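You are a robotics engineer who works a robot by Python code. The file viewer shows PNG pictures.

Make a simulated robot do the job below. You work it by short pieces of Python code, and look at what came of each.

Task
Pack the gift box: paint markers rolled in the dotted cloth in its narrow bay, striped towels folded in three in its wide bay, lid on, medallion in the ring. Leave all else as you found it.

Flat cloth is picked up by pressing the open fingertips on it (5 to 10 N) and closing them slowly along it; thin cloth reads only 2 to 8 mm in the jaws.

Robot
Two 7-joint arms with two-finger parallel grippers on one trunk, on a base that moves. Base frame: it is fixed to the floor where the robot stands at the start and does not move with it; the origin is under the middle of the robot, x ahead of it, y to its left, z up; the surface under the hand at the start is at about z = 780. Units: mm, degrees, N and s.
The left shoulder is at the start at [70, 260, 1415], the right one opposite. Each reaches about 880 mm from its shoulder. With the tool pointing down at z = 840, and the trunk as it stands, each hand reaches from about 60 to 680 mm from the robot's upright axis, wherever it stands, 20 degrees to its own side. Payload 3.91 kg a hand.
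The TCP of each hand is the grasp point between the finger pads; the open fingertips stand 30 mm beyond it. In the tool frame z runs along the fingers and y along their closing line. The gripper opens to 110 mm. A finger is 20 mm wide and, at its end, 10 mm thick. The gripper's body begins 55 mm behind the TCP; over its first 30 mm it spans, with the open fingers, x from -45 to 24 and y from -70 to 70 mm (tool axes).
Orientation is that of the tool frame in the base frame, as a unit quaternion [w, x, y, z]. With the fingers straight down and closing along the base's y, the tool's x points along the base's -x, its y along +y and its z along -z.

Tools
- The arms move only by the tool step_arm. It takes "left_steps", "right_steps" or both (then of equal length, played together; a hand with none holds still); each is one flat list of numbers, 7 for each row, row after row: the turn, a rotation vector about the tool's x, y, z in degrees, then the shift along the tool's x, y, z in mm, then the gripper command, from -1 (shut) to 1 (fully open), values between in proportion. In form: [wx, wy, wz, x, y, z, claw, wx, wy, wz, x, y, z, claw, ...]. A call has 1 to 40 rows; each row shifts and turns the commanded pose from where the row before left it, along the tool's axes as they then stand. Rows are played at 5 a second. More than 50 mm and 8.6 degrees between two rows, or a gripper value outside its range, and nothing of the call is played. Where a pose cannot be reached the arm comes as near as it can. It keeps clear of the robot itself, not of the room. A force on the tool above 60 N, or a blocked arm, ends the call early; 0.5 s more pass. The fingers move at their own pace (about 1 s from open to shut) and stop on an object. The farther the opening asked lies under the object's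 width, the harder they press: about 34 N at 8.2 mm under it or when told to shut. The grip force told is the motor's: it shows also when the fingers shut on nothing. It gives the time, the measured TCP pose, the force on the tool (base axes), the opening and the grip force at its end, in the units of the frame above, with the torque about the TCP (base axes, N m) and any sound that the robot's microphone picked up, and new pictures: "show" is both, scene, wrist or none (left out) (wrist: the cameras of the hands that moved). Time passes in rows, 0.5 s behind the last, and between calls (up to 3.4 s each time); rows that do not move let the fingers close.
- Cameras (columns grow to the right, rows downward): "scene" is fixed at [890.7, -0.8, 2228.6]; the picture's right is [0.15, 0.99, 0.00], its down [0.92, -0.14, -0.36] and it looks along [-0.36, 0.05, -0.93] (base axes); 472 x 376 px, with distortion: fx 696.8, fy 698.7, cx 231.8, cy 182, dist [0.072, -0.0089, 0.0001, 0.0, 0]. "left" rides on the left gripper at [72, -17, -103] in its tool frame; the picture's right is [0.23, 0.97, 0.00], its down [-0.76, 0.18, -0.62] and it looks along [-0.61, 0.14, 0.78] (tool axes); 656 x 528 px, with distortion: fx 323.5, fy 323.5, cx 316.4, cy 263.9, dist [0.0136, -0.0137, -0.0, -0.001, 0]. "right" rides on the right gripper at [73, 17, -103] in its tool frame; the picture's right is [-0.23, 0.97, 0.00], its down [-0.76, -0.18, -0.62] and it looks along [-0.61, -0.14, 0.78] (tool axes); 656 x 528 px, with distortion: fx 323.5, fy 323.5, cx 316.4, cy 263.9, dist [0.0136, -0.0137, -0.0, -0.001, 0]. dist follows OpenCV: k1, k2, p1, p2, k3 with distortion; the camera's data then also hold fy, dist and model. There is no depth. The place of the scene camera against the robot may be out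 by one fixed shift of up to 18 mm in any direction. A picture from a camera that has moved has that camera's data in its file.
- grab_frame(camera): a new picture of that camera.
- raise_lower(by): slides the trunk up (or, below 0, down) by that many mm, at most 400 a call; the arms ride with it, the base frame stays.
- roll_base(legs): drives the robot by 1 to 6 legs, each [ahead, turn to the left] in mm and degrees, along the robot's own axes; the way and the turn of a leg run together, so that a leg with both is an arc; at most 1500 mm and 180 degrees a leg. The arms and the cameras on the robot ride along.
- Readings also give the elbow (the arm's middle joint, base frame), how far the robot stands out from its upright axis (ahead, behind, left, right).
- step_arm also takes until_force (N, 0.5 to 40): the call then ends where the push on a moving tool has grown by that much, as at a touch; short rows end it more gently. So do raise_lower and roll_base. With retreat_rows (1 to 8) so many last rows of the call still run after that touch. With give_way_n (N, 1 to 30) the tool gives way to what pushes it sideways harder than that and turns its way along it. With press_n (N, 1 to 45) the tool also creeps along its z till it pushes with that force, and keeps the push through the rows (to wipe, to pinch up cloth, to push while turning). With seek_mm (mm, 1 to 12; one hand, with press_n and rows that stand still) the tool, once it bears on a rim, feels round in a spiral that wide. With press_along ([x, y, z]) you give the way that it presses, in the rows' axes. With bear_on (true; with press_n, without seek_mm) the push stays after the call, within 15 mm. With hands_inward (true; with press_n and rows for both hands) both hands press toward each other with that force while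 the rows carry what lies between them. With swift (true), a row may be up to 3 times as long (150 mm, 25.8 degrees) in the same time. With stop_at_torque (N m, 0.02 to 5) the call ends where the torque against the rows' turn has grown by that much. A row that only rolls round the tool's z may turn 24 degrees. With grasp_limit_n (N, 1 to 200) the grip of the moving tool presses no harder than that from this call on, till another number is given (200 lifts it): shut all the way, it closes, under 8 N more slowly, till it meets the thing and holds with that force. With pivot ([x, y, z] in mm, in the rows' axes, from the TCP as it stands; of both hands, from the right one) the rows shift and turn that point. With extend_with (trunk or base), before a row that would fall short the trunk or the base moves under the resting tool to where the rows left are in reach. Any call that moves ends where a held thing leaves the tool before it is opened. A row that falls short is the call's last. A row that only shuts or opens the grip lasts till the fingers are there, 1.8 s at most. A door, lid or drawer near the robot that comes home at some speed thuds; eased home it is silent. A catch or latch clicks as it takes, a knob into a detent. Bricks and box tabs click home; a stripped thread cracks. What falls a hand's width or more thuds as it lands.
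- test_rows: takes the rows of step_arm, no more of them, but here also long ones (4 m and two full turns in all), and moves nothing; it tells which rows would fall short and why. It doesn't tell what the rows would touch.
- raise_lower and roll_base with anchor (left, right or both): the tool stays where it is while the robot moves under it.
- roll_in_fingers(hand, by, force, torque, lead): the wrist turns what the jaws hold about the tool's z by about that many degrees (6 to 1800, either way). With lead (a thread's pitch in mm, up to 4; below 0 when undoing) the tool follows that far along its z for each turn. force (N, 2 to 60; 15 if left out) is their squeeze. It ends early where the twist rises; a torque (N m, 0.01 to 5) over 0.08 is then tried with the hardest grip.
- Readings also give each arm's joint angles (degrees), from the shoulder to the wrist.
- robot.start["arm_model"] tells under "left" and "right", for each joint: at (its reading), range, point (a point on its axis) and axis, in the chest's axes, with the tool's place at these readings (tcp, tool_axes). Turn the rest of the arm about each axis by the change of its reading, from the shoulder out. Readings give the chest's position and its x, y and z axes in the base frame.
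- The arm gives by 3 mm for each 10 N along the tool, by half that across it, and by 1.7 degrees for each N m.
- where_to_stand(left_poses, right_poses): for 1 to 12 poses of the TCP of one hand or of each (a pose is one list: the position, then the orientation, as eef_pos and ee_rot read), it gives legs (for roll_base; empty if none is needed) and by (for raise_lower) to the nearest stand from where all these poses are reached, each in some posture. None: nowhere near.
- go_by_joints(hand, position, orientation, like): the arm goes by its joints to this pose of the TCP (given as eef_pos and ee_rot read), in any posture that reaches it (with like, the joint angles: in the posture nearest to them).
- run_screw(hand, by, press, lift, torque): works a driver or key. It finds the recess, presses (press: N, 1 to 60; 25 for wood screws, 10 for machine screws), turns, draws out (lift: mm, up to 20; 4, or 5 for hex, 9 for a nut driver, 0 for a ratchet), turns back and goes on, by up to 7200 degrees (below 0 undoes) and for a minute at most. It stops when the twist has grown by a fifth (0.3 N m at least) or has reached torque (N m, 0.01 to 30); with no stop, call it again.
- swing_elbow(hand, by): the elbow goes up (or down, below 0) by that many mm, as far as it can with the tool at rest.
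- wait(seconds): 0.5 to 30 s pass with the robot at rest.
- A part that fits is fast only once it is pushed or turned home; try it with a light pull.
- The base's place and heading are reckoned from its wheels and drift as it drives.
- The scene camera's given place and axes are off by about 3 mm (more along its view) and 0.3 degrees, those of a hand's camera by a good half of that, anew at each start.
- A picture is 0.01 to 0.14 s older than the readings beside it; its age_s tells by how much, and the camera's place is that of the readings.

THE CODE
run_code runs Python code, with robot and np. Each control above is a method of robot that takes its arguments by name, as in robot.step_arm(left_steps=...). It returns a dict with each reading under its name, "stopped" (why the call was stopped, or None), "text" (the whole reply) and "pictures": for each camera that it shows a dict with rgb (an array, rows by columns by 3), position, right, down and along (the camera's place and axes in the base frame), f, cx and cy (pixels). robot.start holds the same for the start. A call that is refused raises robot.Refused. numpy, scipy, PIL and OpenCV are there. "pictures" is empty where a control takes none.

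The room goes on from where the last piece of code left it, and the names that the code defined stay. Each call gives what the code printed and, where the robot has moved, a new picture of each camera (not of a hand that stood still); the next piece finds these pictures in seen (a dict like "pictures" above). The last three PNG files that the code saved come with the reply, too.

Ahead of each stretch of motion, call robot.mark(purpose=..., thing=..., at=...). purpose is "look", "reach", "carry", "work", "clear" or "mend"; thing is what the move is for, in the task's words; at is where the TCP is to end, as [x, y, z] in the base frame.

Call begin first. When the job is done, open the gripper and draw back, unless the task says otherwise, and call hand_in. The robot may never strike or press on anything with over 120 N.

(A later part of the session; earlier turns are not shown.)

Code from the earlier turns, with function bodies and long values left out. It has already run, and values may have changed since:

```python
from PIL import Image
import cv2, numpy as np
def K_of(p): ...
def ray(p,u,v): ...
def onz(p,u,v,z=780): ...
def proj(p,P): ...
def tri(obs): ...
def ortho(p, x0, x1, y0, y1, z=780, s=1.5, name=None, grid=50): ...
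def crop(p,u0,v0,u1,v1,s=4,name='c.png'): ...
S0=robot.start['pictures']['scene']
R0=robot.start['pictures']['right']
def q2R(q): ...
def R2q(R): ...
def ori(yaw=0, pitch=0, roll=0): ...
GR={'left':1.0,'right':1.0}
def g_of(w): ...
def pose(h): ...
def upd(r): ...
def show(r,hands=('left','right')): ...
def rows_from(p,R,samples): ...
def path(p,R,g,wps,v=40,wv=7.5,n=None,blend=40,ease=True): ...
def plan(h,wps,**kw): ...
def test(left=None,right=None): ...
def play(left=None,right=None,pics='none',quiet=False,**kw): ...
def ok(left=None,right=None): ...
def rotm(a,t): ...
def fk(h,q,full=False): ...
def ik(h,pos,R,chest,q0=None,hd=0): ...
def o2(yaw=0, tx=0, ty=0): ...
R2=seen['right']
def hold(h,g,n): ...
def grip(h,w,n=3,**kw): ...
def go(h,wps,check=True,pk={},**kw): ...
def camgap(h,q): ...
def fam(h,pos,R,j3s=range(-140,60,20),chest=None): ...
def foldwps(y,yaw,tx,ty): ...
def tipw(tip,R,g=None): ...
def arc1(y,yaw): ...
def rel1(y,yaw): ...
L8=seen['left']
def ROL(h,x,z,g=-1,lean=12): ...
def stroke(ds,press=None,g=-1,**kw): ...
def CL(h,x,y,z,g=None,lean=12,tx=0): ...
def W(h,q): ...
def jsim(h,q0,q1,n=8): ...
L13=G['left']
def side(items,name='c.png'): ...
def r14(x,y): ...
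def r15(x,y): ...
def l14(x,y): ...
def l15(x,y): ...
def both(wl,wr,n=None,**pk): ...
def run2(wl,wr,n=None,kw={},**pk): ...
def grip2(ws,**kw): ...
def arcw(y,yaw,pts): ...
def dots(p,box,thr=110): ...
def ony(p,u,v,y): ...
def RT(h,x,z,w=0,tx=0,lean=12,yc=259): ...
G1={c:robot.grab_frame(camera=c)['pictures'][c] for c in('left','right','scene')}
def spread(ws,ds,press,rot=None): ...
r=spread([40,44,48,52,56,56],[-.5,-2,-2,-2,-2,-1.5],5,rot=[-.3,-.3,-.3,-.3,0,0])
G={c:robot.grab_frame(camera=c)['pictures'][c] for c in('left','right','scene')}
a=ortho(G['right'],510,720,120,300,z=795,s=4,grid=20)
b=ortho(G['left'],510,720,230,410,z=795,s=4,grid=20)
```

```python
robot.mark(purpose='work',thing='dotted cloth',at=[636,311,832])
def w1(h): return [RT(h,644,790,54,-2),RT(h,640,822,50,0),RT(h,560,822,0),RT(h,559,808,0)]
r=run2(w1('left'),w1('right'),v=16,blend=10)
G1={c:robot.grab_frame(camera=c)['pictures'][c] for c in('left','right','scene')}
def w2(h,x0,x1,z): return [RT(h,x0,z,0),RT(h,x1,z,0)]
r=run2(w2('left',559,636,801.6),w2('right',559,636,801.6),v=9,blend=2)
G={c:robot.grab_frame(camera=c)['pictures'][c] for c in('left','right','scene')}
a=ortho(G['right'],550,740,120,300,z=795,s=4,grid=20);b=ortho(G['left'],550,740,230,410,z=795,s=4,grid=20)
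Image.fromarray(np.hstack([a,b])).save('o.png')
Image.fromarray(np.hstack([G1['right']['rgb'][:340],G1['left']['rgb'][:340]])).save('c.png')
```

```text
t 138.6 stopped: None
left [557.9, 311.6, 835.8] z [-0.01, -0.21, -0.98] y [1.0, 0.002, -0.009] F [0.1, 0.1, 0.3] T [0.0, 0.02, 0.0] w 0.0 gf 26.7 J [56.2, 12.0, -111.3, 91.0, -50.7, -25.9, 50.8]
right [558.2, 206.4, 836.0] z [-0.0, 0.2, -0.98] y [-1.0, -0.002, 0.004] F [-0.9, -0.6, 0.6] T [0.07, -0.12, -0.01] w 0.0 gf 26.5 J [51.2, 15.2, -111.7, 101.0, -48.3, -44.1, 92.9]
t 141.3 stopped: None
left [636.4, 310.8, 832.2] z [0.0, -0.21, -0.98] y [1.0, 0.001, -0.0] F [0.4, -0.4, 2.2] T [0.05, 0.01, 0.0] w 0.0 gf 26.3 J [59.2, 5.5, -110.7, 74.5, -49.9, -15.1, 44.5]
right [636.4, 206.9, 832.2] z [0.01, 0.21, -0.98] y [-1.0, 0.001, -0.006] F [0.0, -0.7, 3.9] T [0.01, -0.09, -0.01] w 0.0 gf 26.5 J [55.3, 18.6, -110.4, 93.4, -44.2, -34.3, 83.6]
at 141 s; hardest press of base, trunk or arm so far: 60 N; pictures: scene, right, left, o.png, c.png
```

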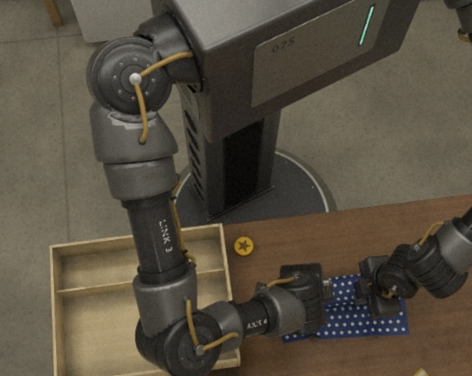

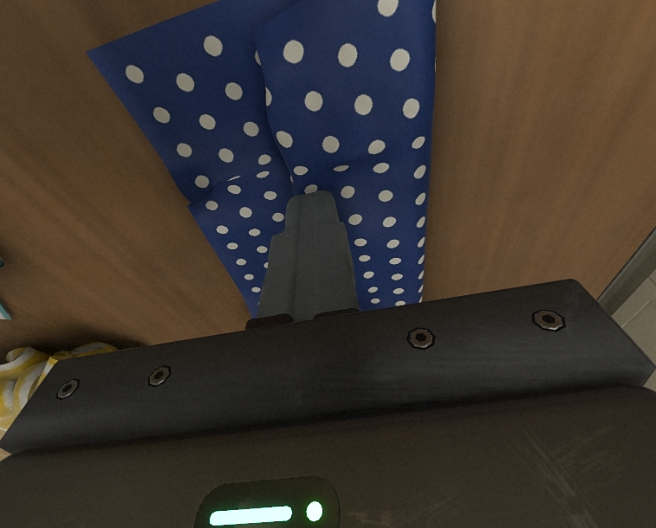

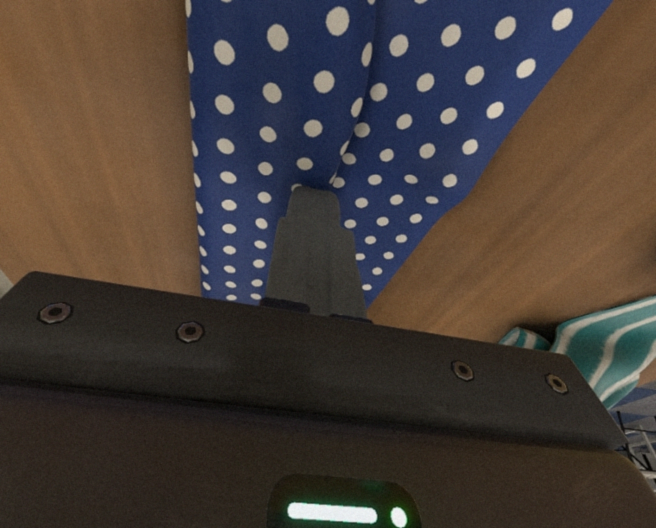

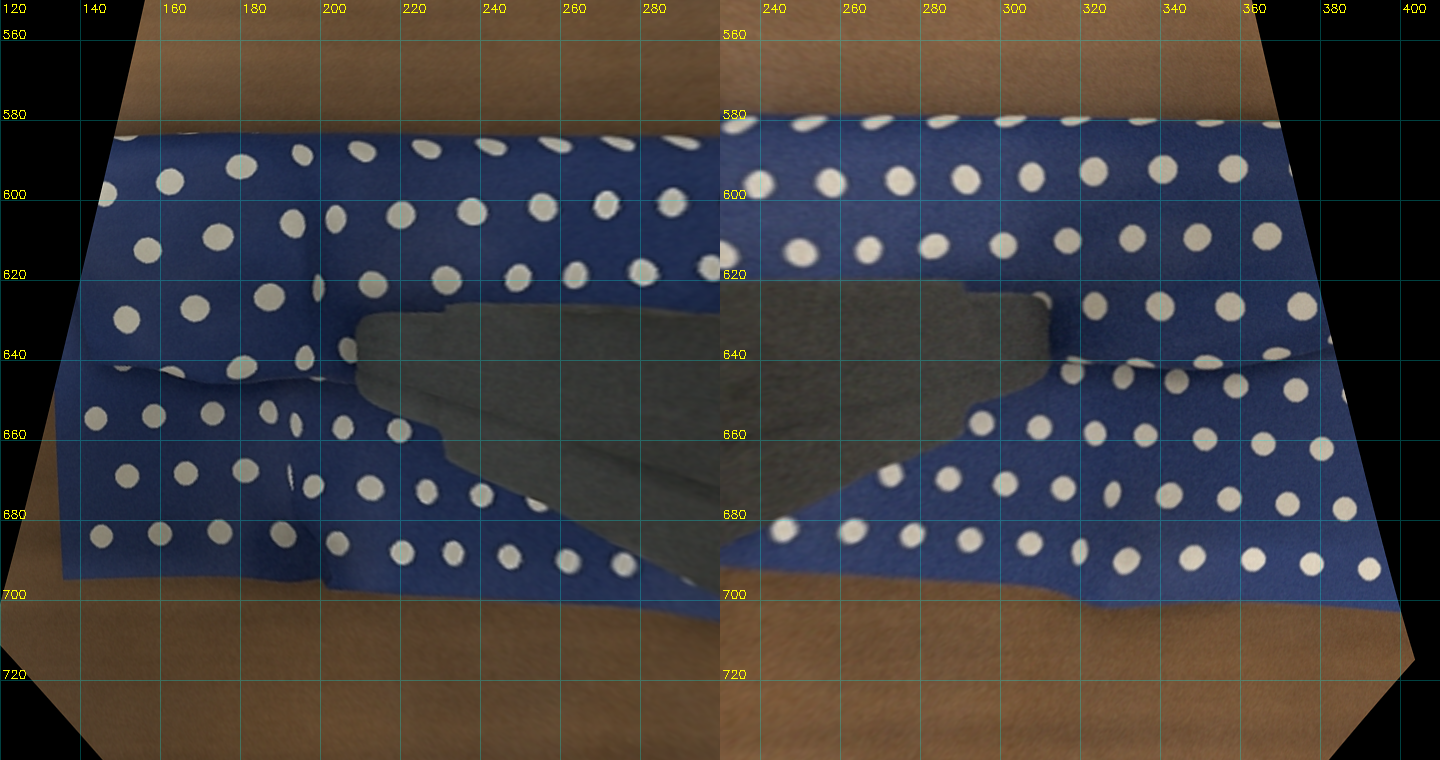

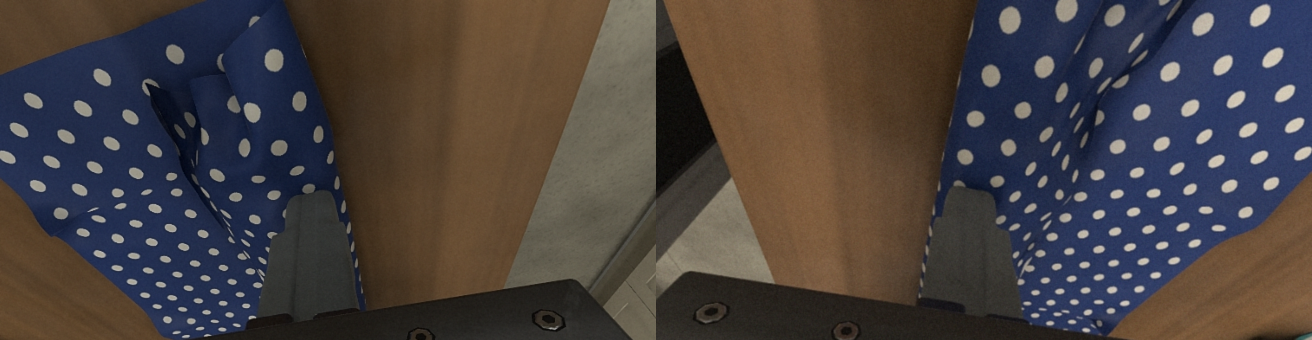

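```python
def w3(h,xa,x0,x1,z): return [RT(h,xa,813,0),RT(h,x0+2,815,0),RT(h,x0,z,0)]
robot.mark(purpose='work',thing='dotted cloth',at=[675,311,833])
r=run2(w3('left',634,597,675,802.5),w3('right',634,597,675,802.5),v=14,blend=6)
r=run2([RT('left',676,802.3)],[RT('right',676,802.3)],v=9)
G={c:robot.grab_frame(camera=c)['pictures'][c] for c in('left','right','scene')}
a=ortho(G['right'],590,760,120,300,z=795,s=4,grid=20);b=ortho(G['left'],590,760,230,410,z=795,s=4,grid=20)
Image.fromarray(np.hstack([a,b])).save('o.png')
```

```text
t 143.0 stopped: None
left [596.3, 311.0, 831.7] z [0.0, -0.21, -0.98] y [1.0, 0.001, -0.0] F [0.6, 0.2, 1.5] T [0.03, 0.07, -0.01] w 0.0 gf 26.4 J [57.5, 9.0, -110.9, 83.1, -49.8, -20.9, 47.4]
right [596.0, 206.5, 831.6] z [-0.0, 0.21, -0.98] y [-1.0, 0.001, 0.003] F [0.1, 0.0, 3.9] T [0.02, -0.07, -0.01] w 0.0 gf 26.9 J [53.4, 16.9, -111.6, 97.0, -45.5, -38.8, 88.0]
t 145.7 stopped: None
left [676.4, 310.8, 832.0] z [0.0, -0.21, -0.98] y [1.0, 0.001, -0.0] F [0.7, 0.2, 1.3] T [0.0, 0.08, -0.02] w 0.0 gf 26.6 J [59.7, 1.3, -109.2, 63.5, -51.0, -9.5, 39.6]
right [677.0, 206.9, 832.0] z [-0.0, 0.21, -0.98] y [-1.0, 0.001, 0.003] F [-0.7, -0.5, 2.9] T [0.04, -0.06, -0.01] w 0.0 gf 26.3 J [57.7, 19.0, -110.1, 87.9, -43.9, -27.6, 80.2]
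at 146 s; hardest press of base, trunk or arm so far: 60 N; pictures: scene, right, left, o.png
```

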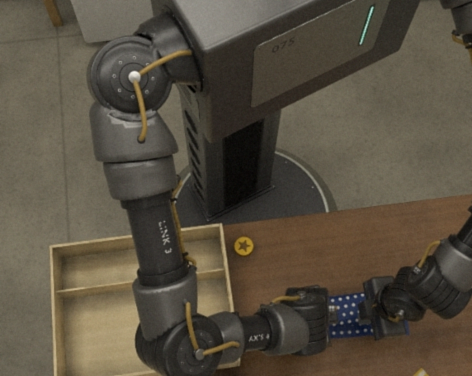

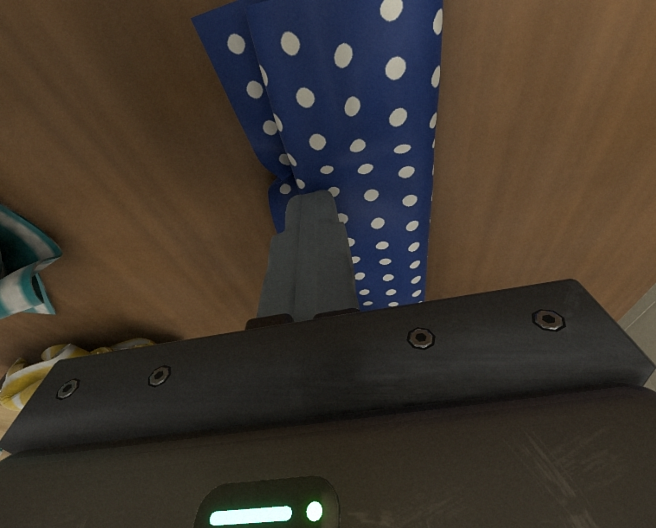

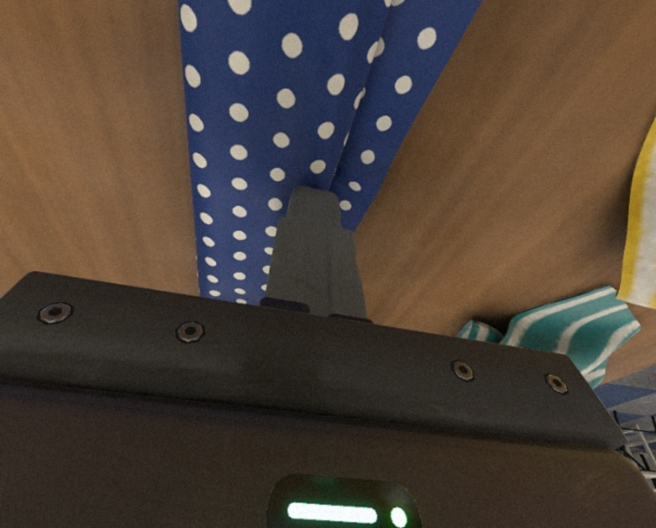

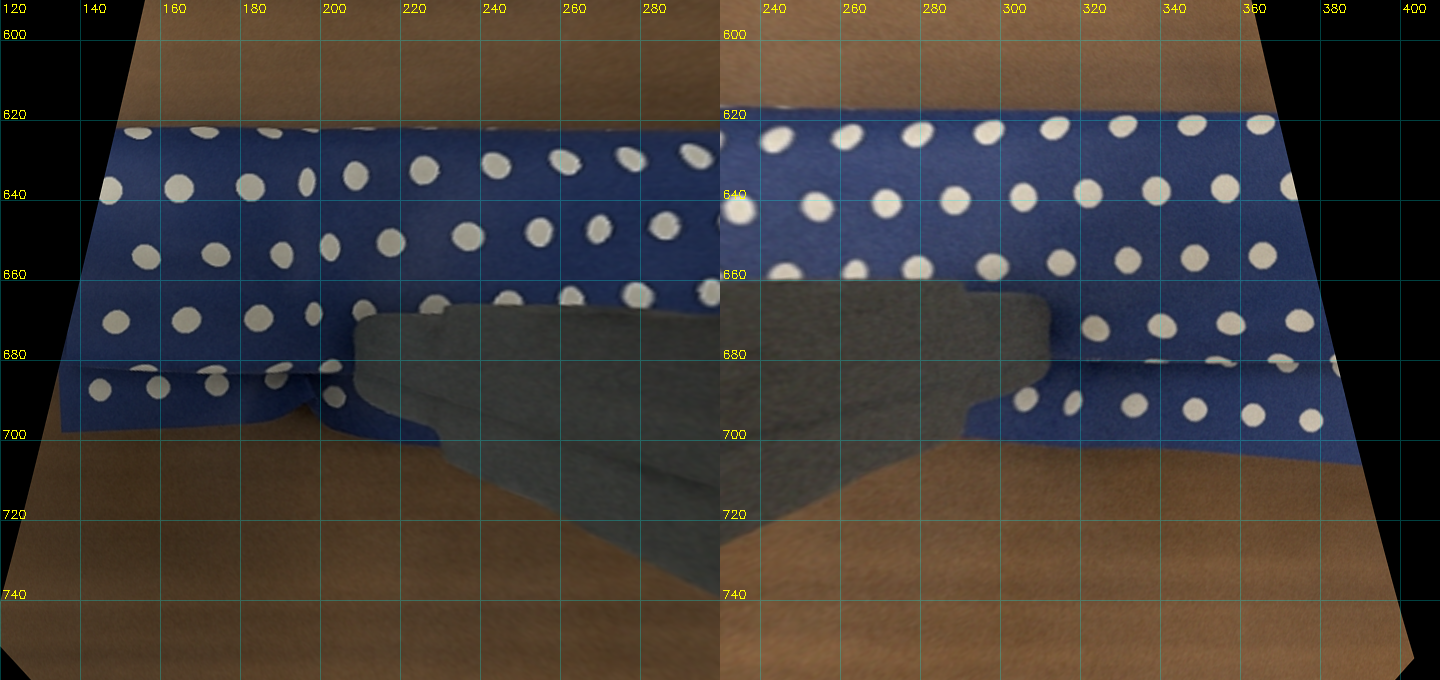

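```python
robot.mark(purpose='work',thing='dotted cloth',at=[717,311,833])
r=run2(w3('left',674,635,717,802.5),w3('right',674,635,717,802.5),v=14,blend=6)
r=run2([RT('left',718,802.0)],[RT('right',718,802.0)],v=9)
print('bay floor',[onz(R2,u,v,786) for u,v in((404,128),(297,153),(275,158),(97,201))])
for z in (835,845,855): print('divider top',z,onz(R2,284,186,z),onz(R2,292,190,z),onz(R0,445,214,z),onz(R0,83,281,z),onz(S0,58,292,z),onz(S0,223,270,z))
print(tri([(R2,288,189),(R0,443,215),(S0,223,269.5)]))
crop(R2,200,100,460,230,5,'c.png')
```

```text
t 147.5 stopped: None
left [634.5, 311.8, 832.1] z [0.0, -0.21, -0.98] y [1.0, -0.003, 0.002] F [-0.1, 0.4, 3.0] T [0.04, 0.04, 0.0] w 0.0 gf 26.4 J [58.9, 6.0, -110.2, 74.8, -49.8, -15.3, 43.7]
right [633.9, 207.0, 832.0] z [0.01, 0.21, -0.98] y [-1.0, 0.001, -0.006] F [-1.2, -1.1, 4.7] T [0.02, -0.1, -0.02] w 0.0 gf 26.7 J [55.0, 18.6, -110.1, 93.5, -44.3, -34.6, 83.5]
t 150.0 stopped: None
left [718.1, 311.8, 832.0] z [0.0, -0.21, -0.98] y [1.0, -0.005, 0.003] F [1.0, -0.2, 4.0] T [-0.02, 0.04, -0.01] w 0.0 gf 26.4 J [60.5, -4.7, -110.4, 48.8, -50.7, -1.0, 33.8]
right [717.9, 206.9, 831.9] z [-0.01, 0.2, -0.98] y [-1.0, -0.002, 0.007] F [-1.7, -1.0, 7.1] T [0.01, -0.06, -0.02] w 0.0 gf 26.4 J [59.1, 19.2, -109.0, 81.4, -43.7, -21.6, 75.6]
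bay floor [array([461.6,  39.4, 786. ]), array([546.2,  38.8, 786. ]), array([564.6,  38.6, 786. ]), array([727.4,  39.2, 786. ])]
divider top 835 [554.6  42.4 835. ] [550.   46.5 835. ] [559.4  17.  835. ] [ 557.7 -318.8  835. ] [ 537.1 -301.3  835. ] [542.3  33.  835. ]
divider top 845 [552.5  38.  845. ] [548.2  42.  845. ] [552.8  13.8 845. ] [ 551.2 -307.4  845. ] [ 539.6 -299.2  845. ] [544.8  32.8 845. ]
divider top 855 [550.5  33.7 855. ] [546.4  37.5 855. ] [546.2  10.7 855. ] [ 544.7 -296.1  855. ] [ 542.2 -297.   855. ] [547.3  32.5 855. ]
(array([547.6,  25.5, 856.4]), array([ 9.2, 16. ,  7.1]))
at 150 s; hardest press of base, trunk or arm so far: 60 N; pictures: scene, right, left, c.png
```

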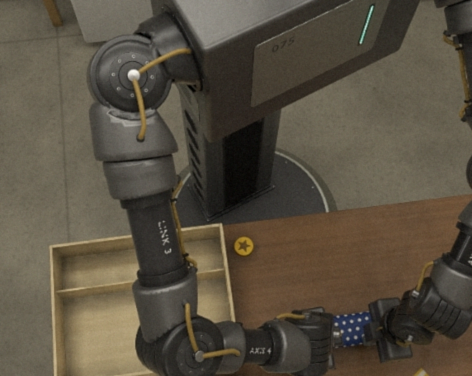

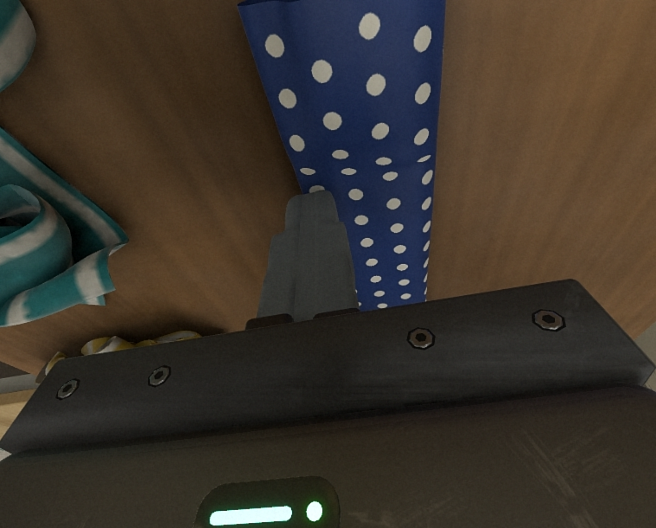

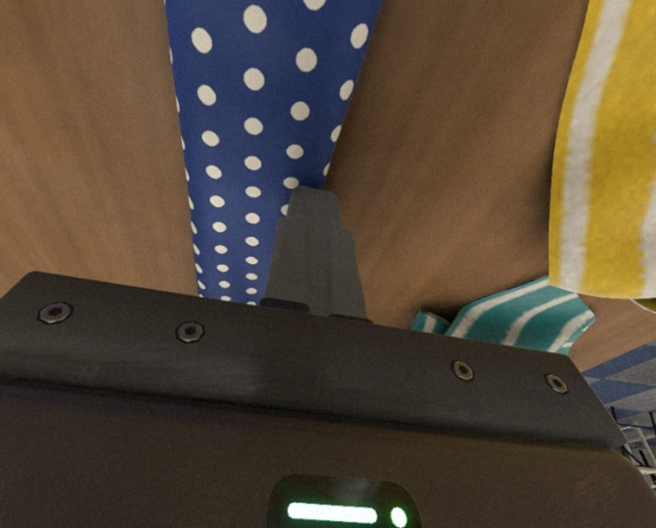

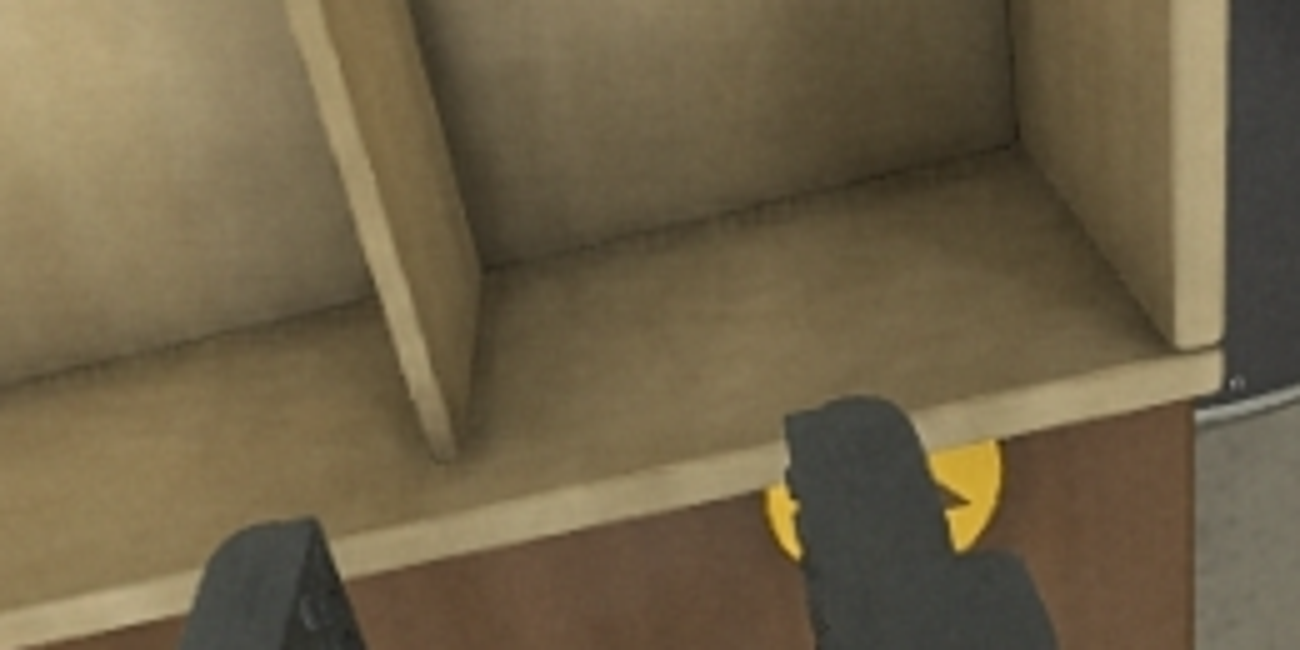

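```python
robot.mark(purpose='reach',thing='paint markers rolled in the dotted cloth',at=[691,259,814])
wl=[RT('left',716,816,0),tipw([725,360,870],o2(-80,8,-8),g_of(40)),tipw([760,430,930],o2(-50,18,0),g_of(90))]
wr=[RT('right',716,816,0),tipw([700,232,835],o2(90,0,6),g_of(60)),tipw([691,257,828],o2(90,0,0),g_of(82))]
r=run2(wl,wr,v=22,blend=10)
G={c:robot.grab_frame(camera=c)['pictures'][c] for c in('left','right','scene')}
ortho(G['right'],620,770,150,420,z=795,s=4,grid=20,name='o.png')
```

```text
t 152.8 stopped: None
left [751.6, 429.3, 958.0] z [0.31, 0.01, -0.95] y [0.728, 0.643, 0.238] F [0.4, 0.4, -0.4] T [-0.05, 0.04, -0.01] w 89.5 gf 0.0 J [69.5, 15.7, -97.6, 83.1, -60.1, -30.4, 79.8]
right [691.6, 257.2, 855.6] z [0.0, 0.0, -1.0] y [-1.0, 0.0, -0.004] F [-0.1, -0.2, 0.7] T [0.03, -0.01, 0.01] w 82.3 gf 0.0 J [62.5, 4.3, -108.8, 74.1, -62.3, -21.0, 90.0]
at 153 s; hardest press of base, trunk or arm so far: 60 N; pictures: scene, right, left, o.png
```

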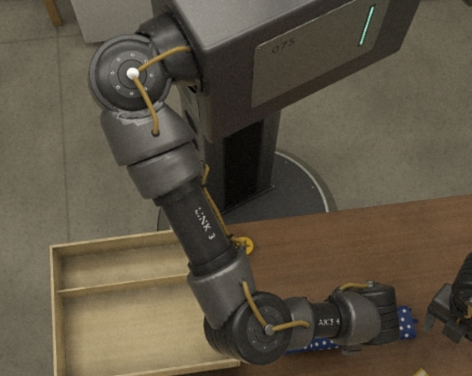

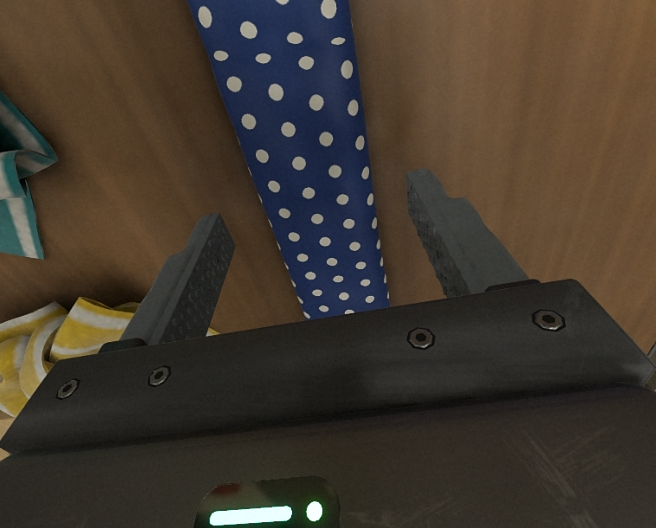

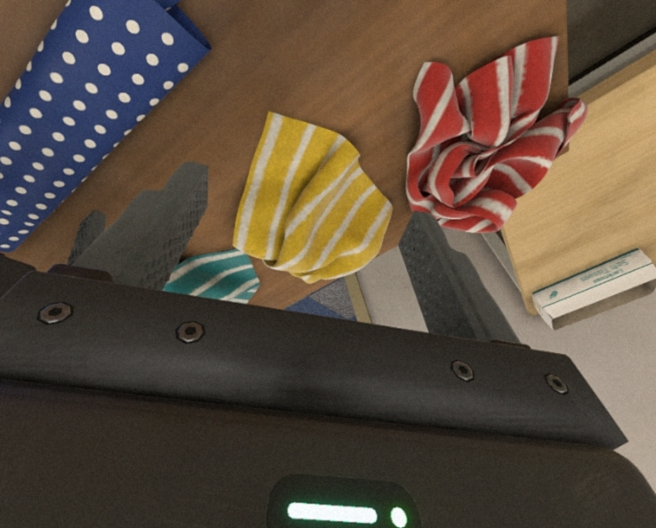

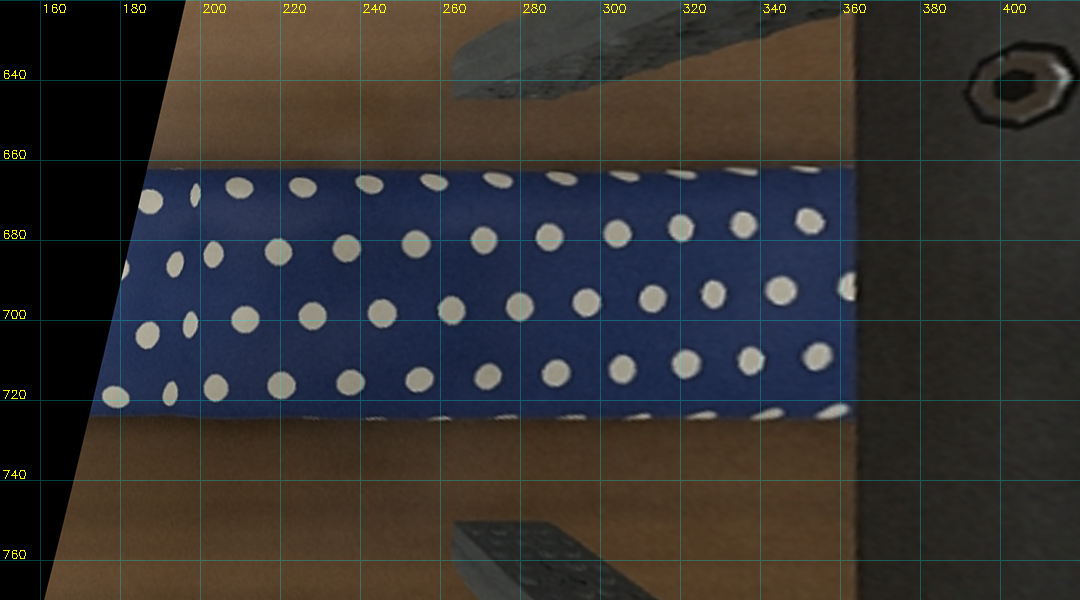

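```python
Ltow=G['left']
for ty,tx in ((0,0),(10,0),(0,10)):
    s=plan('right',[([691,259,814],o2(90)),([690,250,900],o2(90,tx,ty)),([640,120,935],o2(90,tx,ty)),([560,-120,935],o2(90,tx,ty)),([503,-133,915],o2(90,tx/2,ty/2)),([503,-133,820],o2(90))],v=35)
    print(ty,tx,len(s),ok(right=s)[:330])
fam('right',[503,-133,915],o2(90),range(-120,60,20));print()
fam('right',[503,-133,820],o2(90),range(-120,60,20))
```

```text
0 0 21 every row is in reach
10 0 21 every row is in reach
0 10 21 every row is in reach
    [42, 67, -120, 135, -27, -59, 56] gap 114 elbow [ 431. -448. 1277.]
    [27, 69, -100, 135, -37, -59, 57] gap 114 elbow [ 399. -452. 1267.]
    [12, 69, -80, 135, -46, -59, 58] gap 114 elbow [ 370. -452. 1256.]
    [-2, 67, -60, 135, -55, -59, 59] gap 114 elbow [ 339. -447. 1241.]
    [-15, 62, -40, 135, -67, -58, 60] gap 114 elbow [ 302. -434. 1220.]
    [-38, 25, -20, 136, 81, -96, -119] gap 114 elbow [ 136. -261. 1124.]
    [-41, 8, 0, 135, 57, -97, -121] gap 114 elbow [ 106. -160. 1111.]
    [-37, -11, 20, 135, 32, -98, -124] gap 114 elbow [ 125.  -50. 1099.]

    [33, 59, -120, 117, -10, -52, 44] gap 114 elbow [ 435. -420. 1224.]
    [19, 62, -100, 117, -17, -52, 39] gap 114 elbow [ 391. -429. 1218.]
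    [4, 62, -80, 116, -22, -53, 34] gap 114 elbow [ 350. -429. 1211.]
    [-10, 60, -60, 116, -28, -54, 29] gap 114 elbow [ 308. -423. 1202.]
    [-23, 55, -40, 116, -35, -55, 23] gap 114 elbow [ 261. -407. 1189.]
    [-33, 45, -20, 116, -44, -57, 14] gap 114 elbow [ 206. -371. 1168.]
    [-38, 30, 0, 115, -56, -61, 3] gap 112 elbow [ 153. -301. 1138.]
    [-37, 12, 20, 114, -68, -67, -12] gap 109 elbow [ 130. -199. 1103.]
    [-31, -5, 40, 113, -77, -73, -31] gap 106 elbow [ 154.  -98. 1077.]
at 153 s; hardest press of base, trunk or arm so far: 60 N; pictures: scene
```

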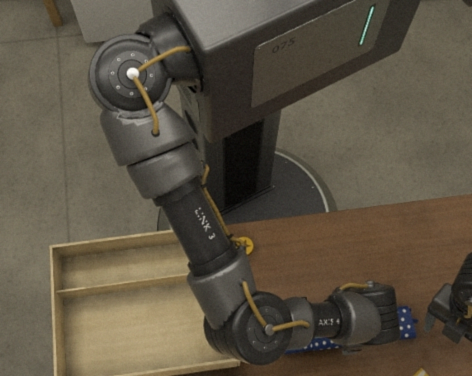

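```python
r=run2(None,[tipw([691,259,783.5],o2(90,1.5),g_of(78))],v=14)
rows=[]
for w in (70,62,56,50,44,38,34,34): rows+=[0,0,0,0,0,0,g_of(w)]
r=upd(robot.step_arm(right_steps=rows));GR['right']=g_of(34);show(r,['right'])
```

```text
t 154.3 stopped: None
right [690.7, 259.5, 813.4] z [0.02, -0.0, -1.0] y [-1.0, -0.0, -0.023] F [-0.4, 0.3, 0.6] T [-0.04, -0.08, 0.01] w 79.4 gf 0.0 J [58.4, 1.6, -111.0, 65.0, -57.2, -21.2, 84.3]
t 162.1 stopped: None
right [690.3, 259.1, 813.2] z [0.02, -0.01, -1.0] y [-1.0, -0.0, -0.023] F [-0.4, -0.1, 0.7] T [0.01, -0.05, 0.0] w 38.4 gf 19.1 J [58.3, 1.6, -110.9, 65.1, -57.3, -21.4, 84.3]
left_mean force [0.46, 0.14, -0.24]
right_mean force [-0.44, 0.27, 0.44]
at 162 s; hardest press of base, trunk or arm so far: 60 N; pictures: scene, right
```

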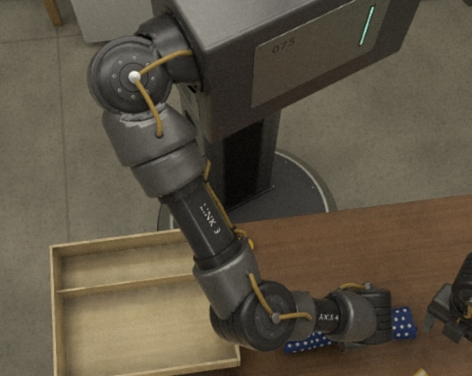

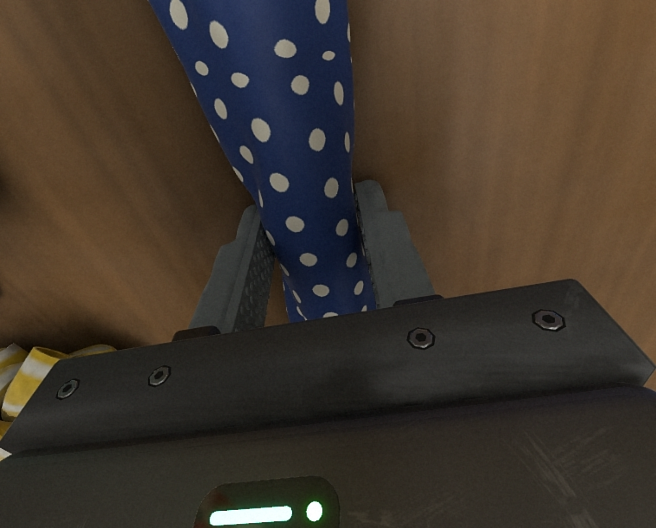

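```python
robot.mark(purpose='carry',thing='paint markers rolled in the dotted cloth',at=[500,-128,822])
r=run2(None,[tipw([690,255,815],o2(90,0)),tipw([672,200,900],o2(90,0))],v=22,blend=15)
G={c:robot.grab_frame(camera=c)['pictures'][c] for c in('left','right','scene')}
Image.fromarray(G['left']['rgb']).save('c.png')
```

```text
t 165.6 stopped: None
right [670.9, 199.6, 929.9] z [0.01, 0.01, -1.0] y [-1.0, 0.003, -0.006] F [-0.4, 0.1, 0.1] T [-0.02, -0.05, 0.0] w 38.4 gf 18.9 J [69.7, 13.8, -108.4, 100.5, -70.2, -23.9, 106.5]
at 167 s; hardest press of base, trunk or arm so far: 60 N; pictures: scene, right, c.png
```

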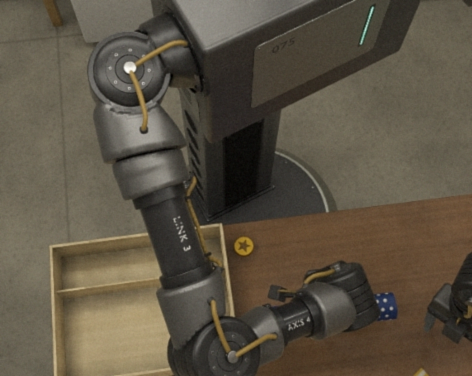

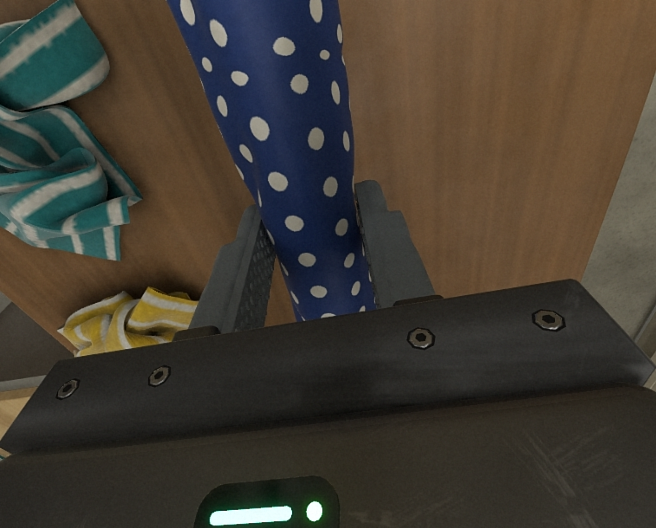

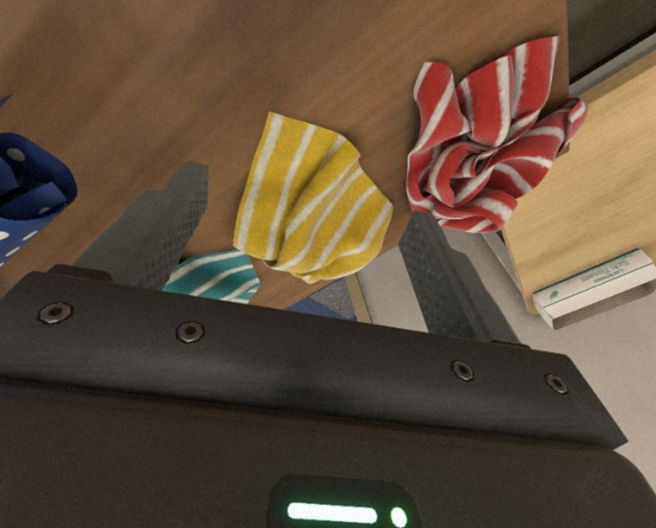

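```python
Lx=G['left']
for y in (340,348): print(y,'tail corner',ony(Lx,10,96,y),'front',ony(Lx,77,190,y),'bottom',ony(Lx,20,135,y),'top',ony(Lx,20,218,y))
crop(Lx,0,80,110,280,6,'c.png')
Rtow=G['right']
```

```text
340 tail corner [658.  340.  858.4] front [695.2 340.  894.1] bottom [668.1 340.  879.3] top [681.1 340.  923.7]
348 tail corner [658.3 348.  869.1] front [693.3 348.  902.7] bottom [667.8 348.  888.8] top [680.  348.  930.5]
at 167 s; hardest press of base, trunk or arm so far: 60 N; pictures: c.png
```

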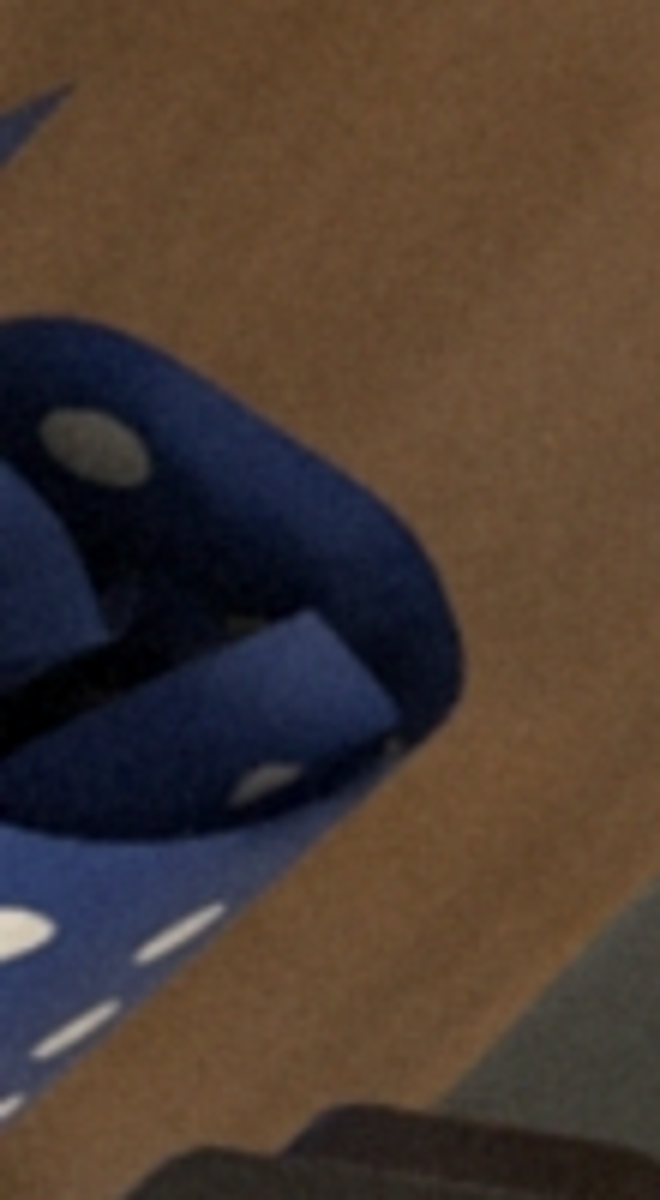

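```python
r=run2(None,[tipw([650,160,925],o2(90,2)),tipw([560,-60,930],o2(90,8)),tipw([516,-145,922],o2(90,12))],v=30,blend=30)
G={c:robot.grab_frame(camera=c)['pictures'][c] for c in('right','scene')}
ortho(G['right'],420,760,-260,80,z=869,s=3,grid=20,name='o.png')
```

```text
Traceback (most recent call last):
  File "code75", line 2, in <module>
    r=run2(None,[tipw([650,160,925],o2(90,2)),tipw([560,-60,930],o2(90,8)),tipw([516,-145,922],o2(90,12))],v=30,blend=30)
  File "code52", line 15, in run2
    if 'every row' not in t: raise RuntimeError(t)
                             ^^^^^^^^^^^^^^^^^^^^^
RuntimeError: right hand would fall short: row 14 (row 14: joint 4 at its end (1 is at the shoulder); short by 18.0 mm and 1.0 degrees; another posture of the arm reaches the last pose; with extend_with the robot looks for a place from which the rows are in reach)
at 170 s; hardest press of base, trunk or arm so far: 60 N; pictures: scene
```

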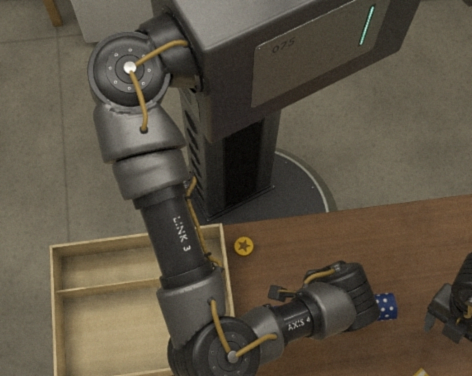

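```python
r=run2(None,[tipw([650,160,925],o2(90,0)),tipw([570,-120,925],o2(90,2)),tipw([518,-145,902],o2(90,4))],v=30,blend=30)
G={c:robot.grab_frame(camera=c)['pictures'][c] for c in('right','scene')}
ortho(G['right'],420,760,-260,80,z=869,s=3,grid=20,name='o.png')
```

```text
t 173.5 stopped: None
right [517.2, -145.7, 932.8] z [0.07, -0.01, -1.0] y [-0.998, -0.002, -0.068] F [-0.1, 0.1, 0.0] T [-0.01, -0.02, 0.02] w 38.4 gf 19.0 J [35.8, 73.4, -112.6, 137.5, -22.6, -61.4, 46.8]
at 175 s; hardest press of base, trunk or arm so far: 60 N; pictures: scene, right, o.png
```

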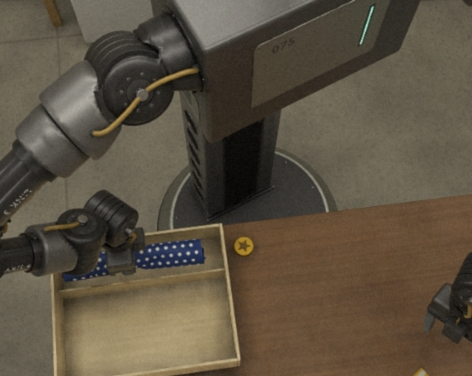

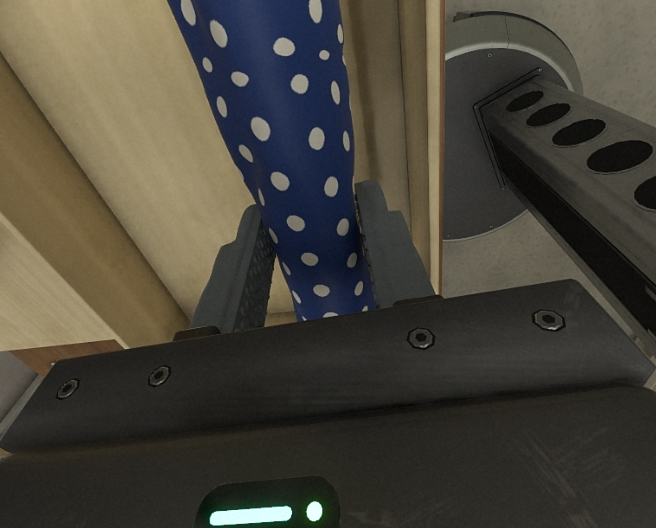

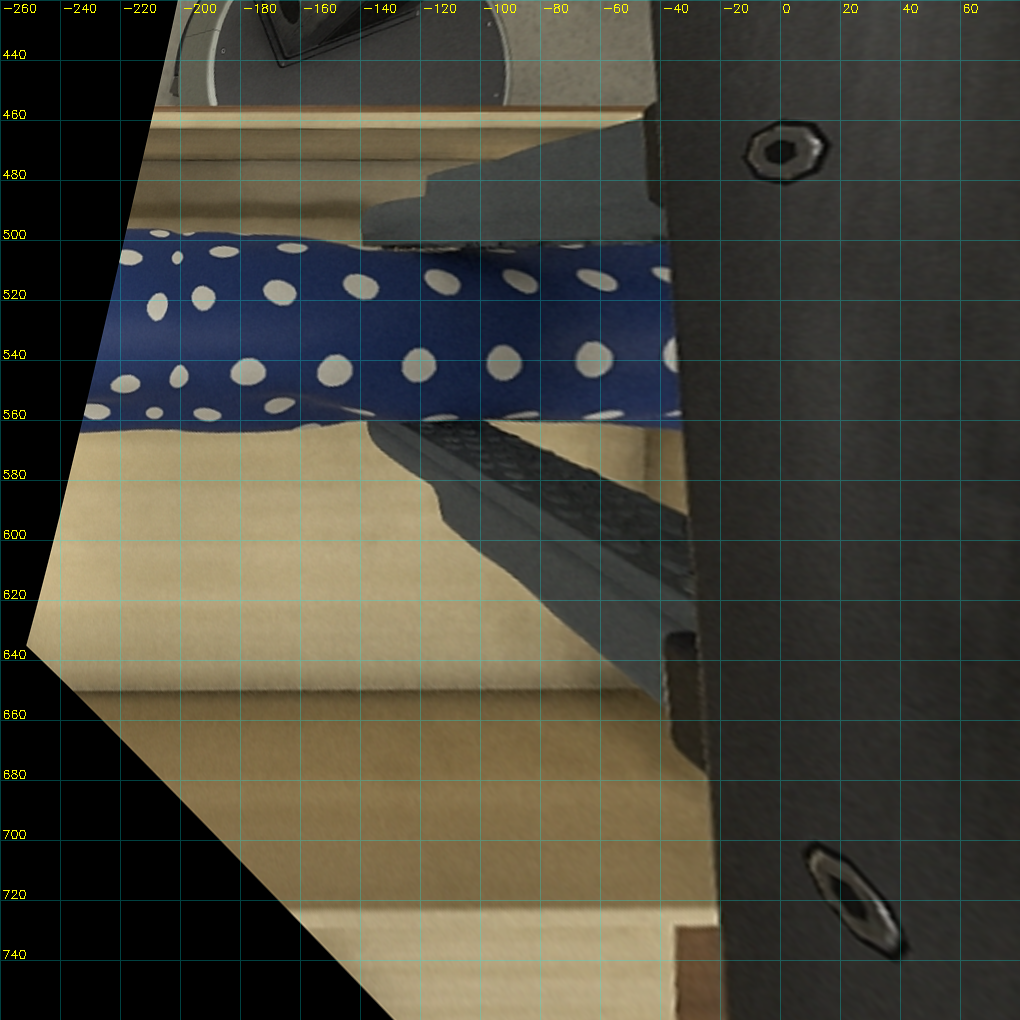

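```python
r=run2(None,[tipw([510,-145,868],o2(90,8)),tipw([510,-145,830],o2(90,13))],v=16,blend=10)
if abs(r['right_wrist_force'][0])<3:
    r=run2(None,[tipw([500,-145,805],o2(90,6)),tipw([499.5,-145,790.5],o2(90,0))],v=5,blend=6,kw=dict(until_force=5))
```

```text
t 181.1 stopped: None
right [503.2, -145.3, 859.8] z [0.22, 0.01, -0.98] y [-0.975, -0.004, -0.222] F [-0.9, 0.0, 0.1] T [0.0, -0.1, 0.02] w 38.4 gf 18.6 J [6.9, 64.1, -105.9, 124.0, 40.1, -59.7, -7.3]
t 184.0 stopped: None
right [499.6, -144.8, 820.7] z [0.01, -0.0, -1.0] y [-1.0, 0.003, -0.006] F [-0.2, 0.1, 0.6] T [-0.02, -0.03, 0.0] w 38.0 gf 17.0 J [18.6, 63.3, -101.9, 116.4, -12.3, -51.3, 35.9]
at 184 s; hardest press of base, trunk or arm so far: 60 N; pictures: scene, right
```

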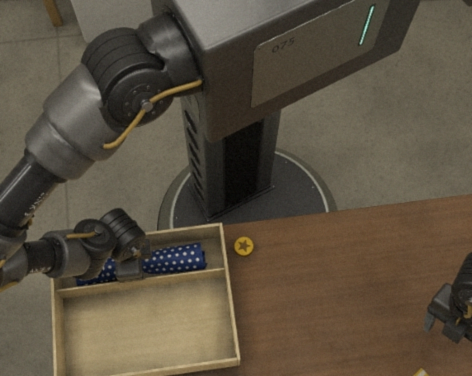

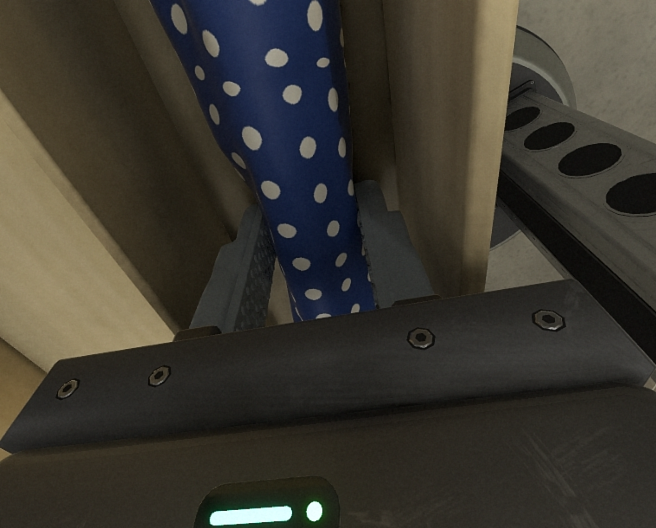

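```python
robot.mark(purpose='clear',thing='paint markers rolled in the dotted cloth',at=[560,-100,940])
r=run2(None,[tipw([501,-145,790],o2(90,0),g_of(43)),tipw([502,-145,790],o2(90,0),g_of(47))],v=1.0,n=3)
r=run2(None,[tipw([502,-145,830],o2(90,0),g_of(47)),tipw([503,-145,885],o2(90,0),g_of(47)),tipw([520,-130,905],o2(90,0,3),g_of(100))],v=16,blend=10)
G={c:robot.grab_frame(camera=c)['pictures'][c] for c in('right','scene')}
ortho(G['scene'],430,620,-330,70,z=800,s=3.5,grid=20,name='o.png')
```

```text
t 186.3 stopped: None
right [501.6, -145.1, 819.1] z [-0.0, 0.0, -1.0] y [-1.0, 0.003, 0.001] F [-0.2, 0.2, 0.3] T [-0.02, -0.03, 0.01] w 46.9 gf 0.0 J [19.0, 63.2, -101.6, 115.9, -13.6, -50.5, 36.7]
t 188.7 stopped: None
right [520.5, -130.9, 935.3] z [-0.0, 0.05, -1.0] y [-1.0, -0.006, 0.001] F [-0.7, -0.2, 0.4] T [0.03, -0.09, -0.01] w 99.8 gf 0.1 J [32.1, 72.8, -100.7, 137.4, -37.6, -54.3, 56.8]
at 189 s; hardest press of base, trunk or arm so far: 60 N; pictures: scene, right, o.png
```

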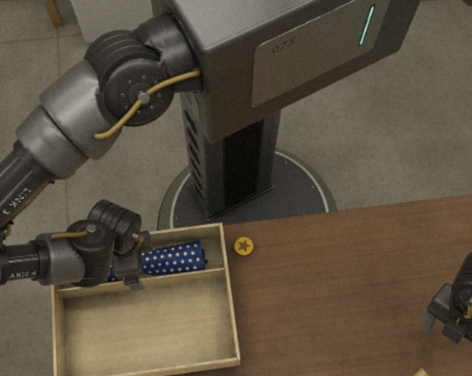

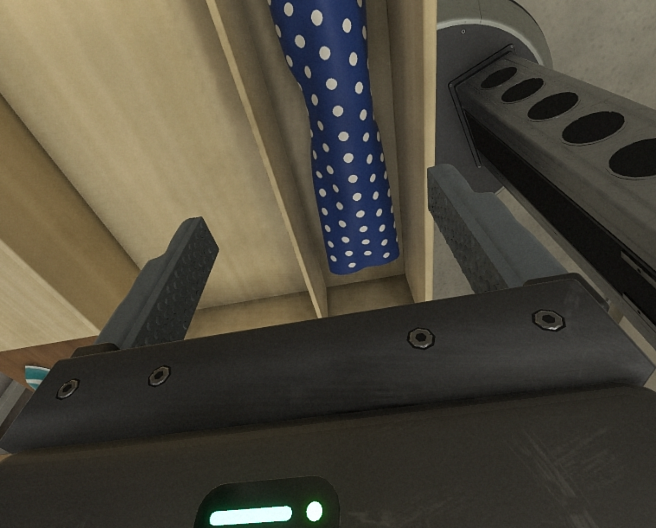

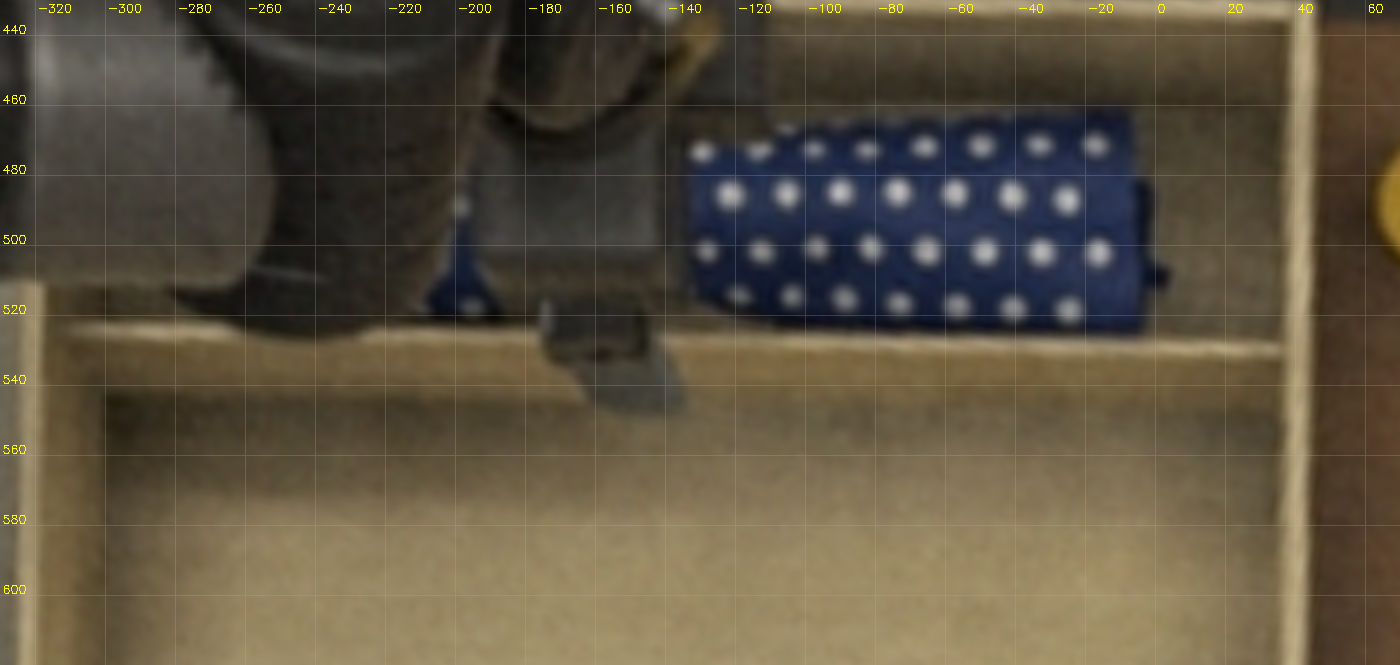

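```python
crop(Ltow,220,95,405,295,5,'c.png')
crop(Ltow,395,25,600,245,5,'c2.png')
side([(L8,480,60,656,340,3),(L13,550,140,656,360,4),(Rtow,50,275,230,370,4)],'c3.png')
```

```text
at 189 s; hardest press of base, trunk or arm so far: 60 N; pictures: c.png, c2.png, c3.png
```

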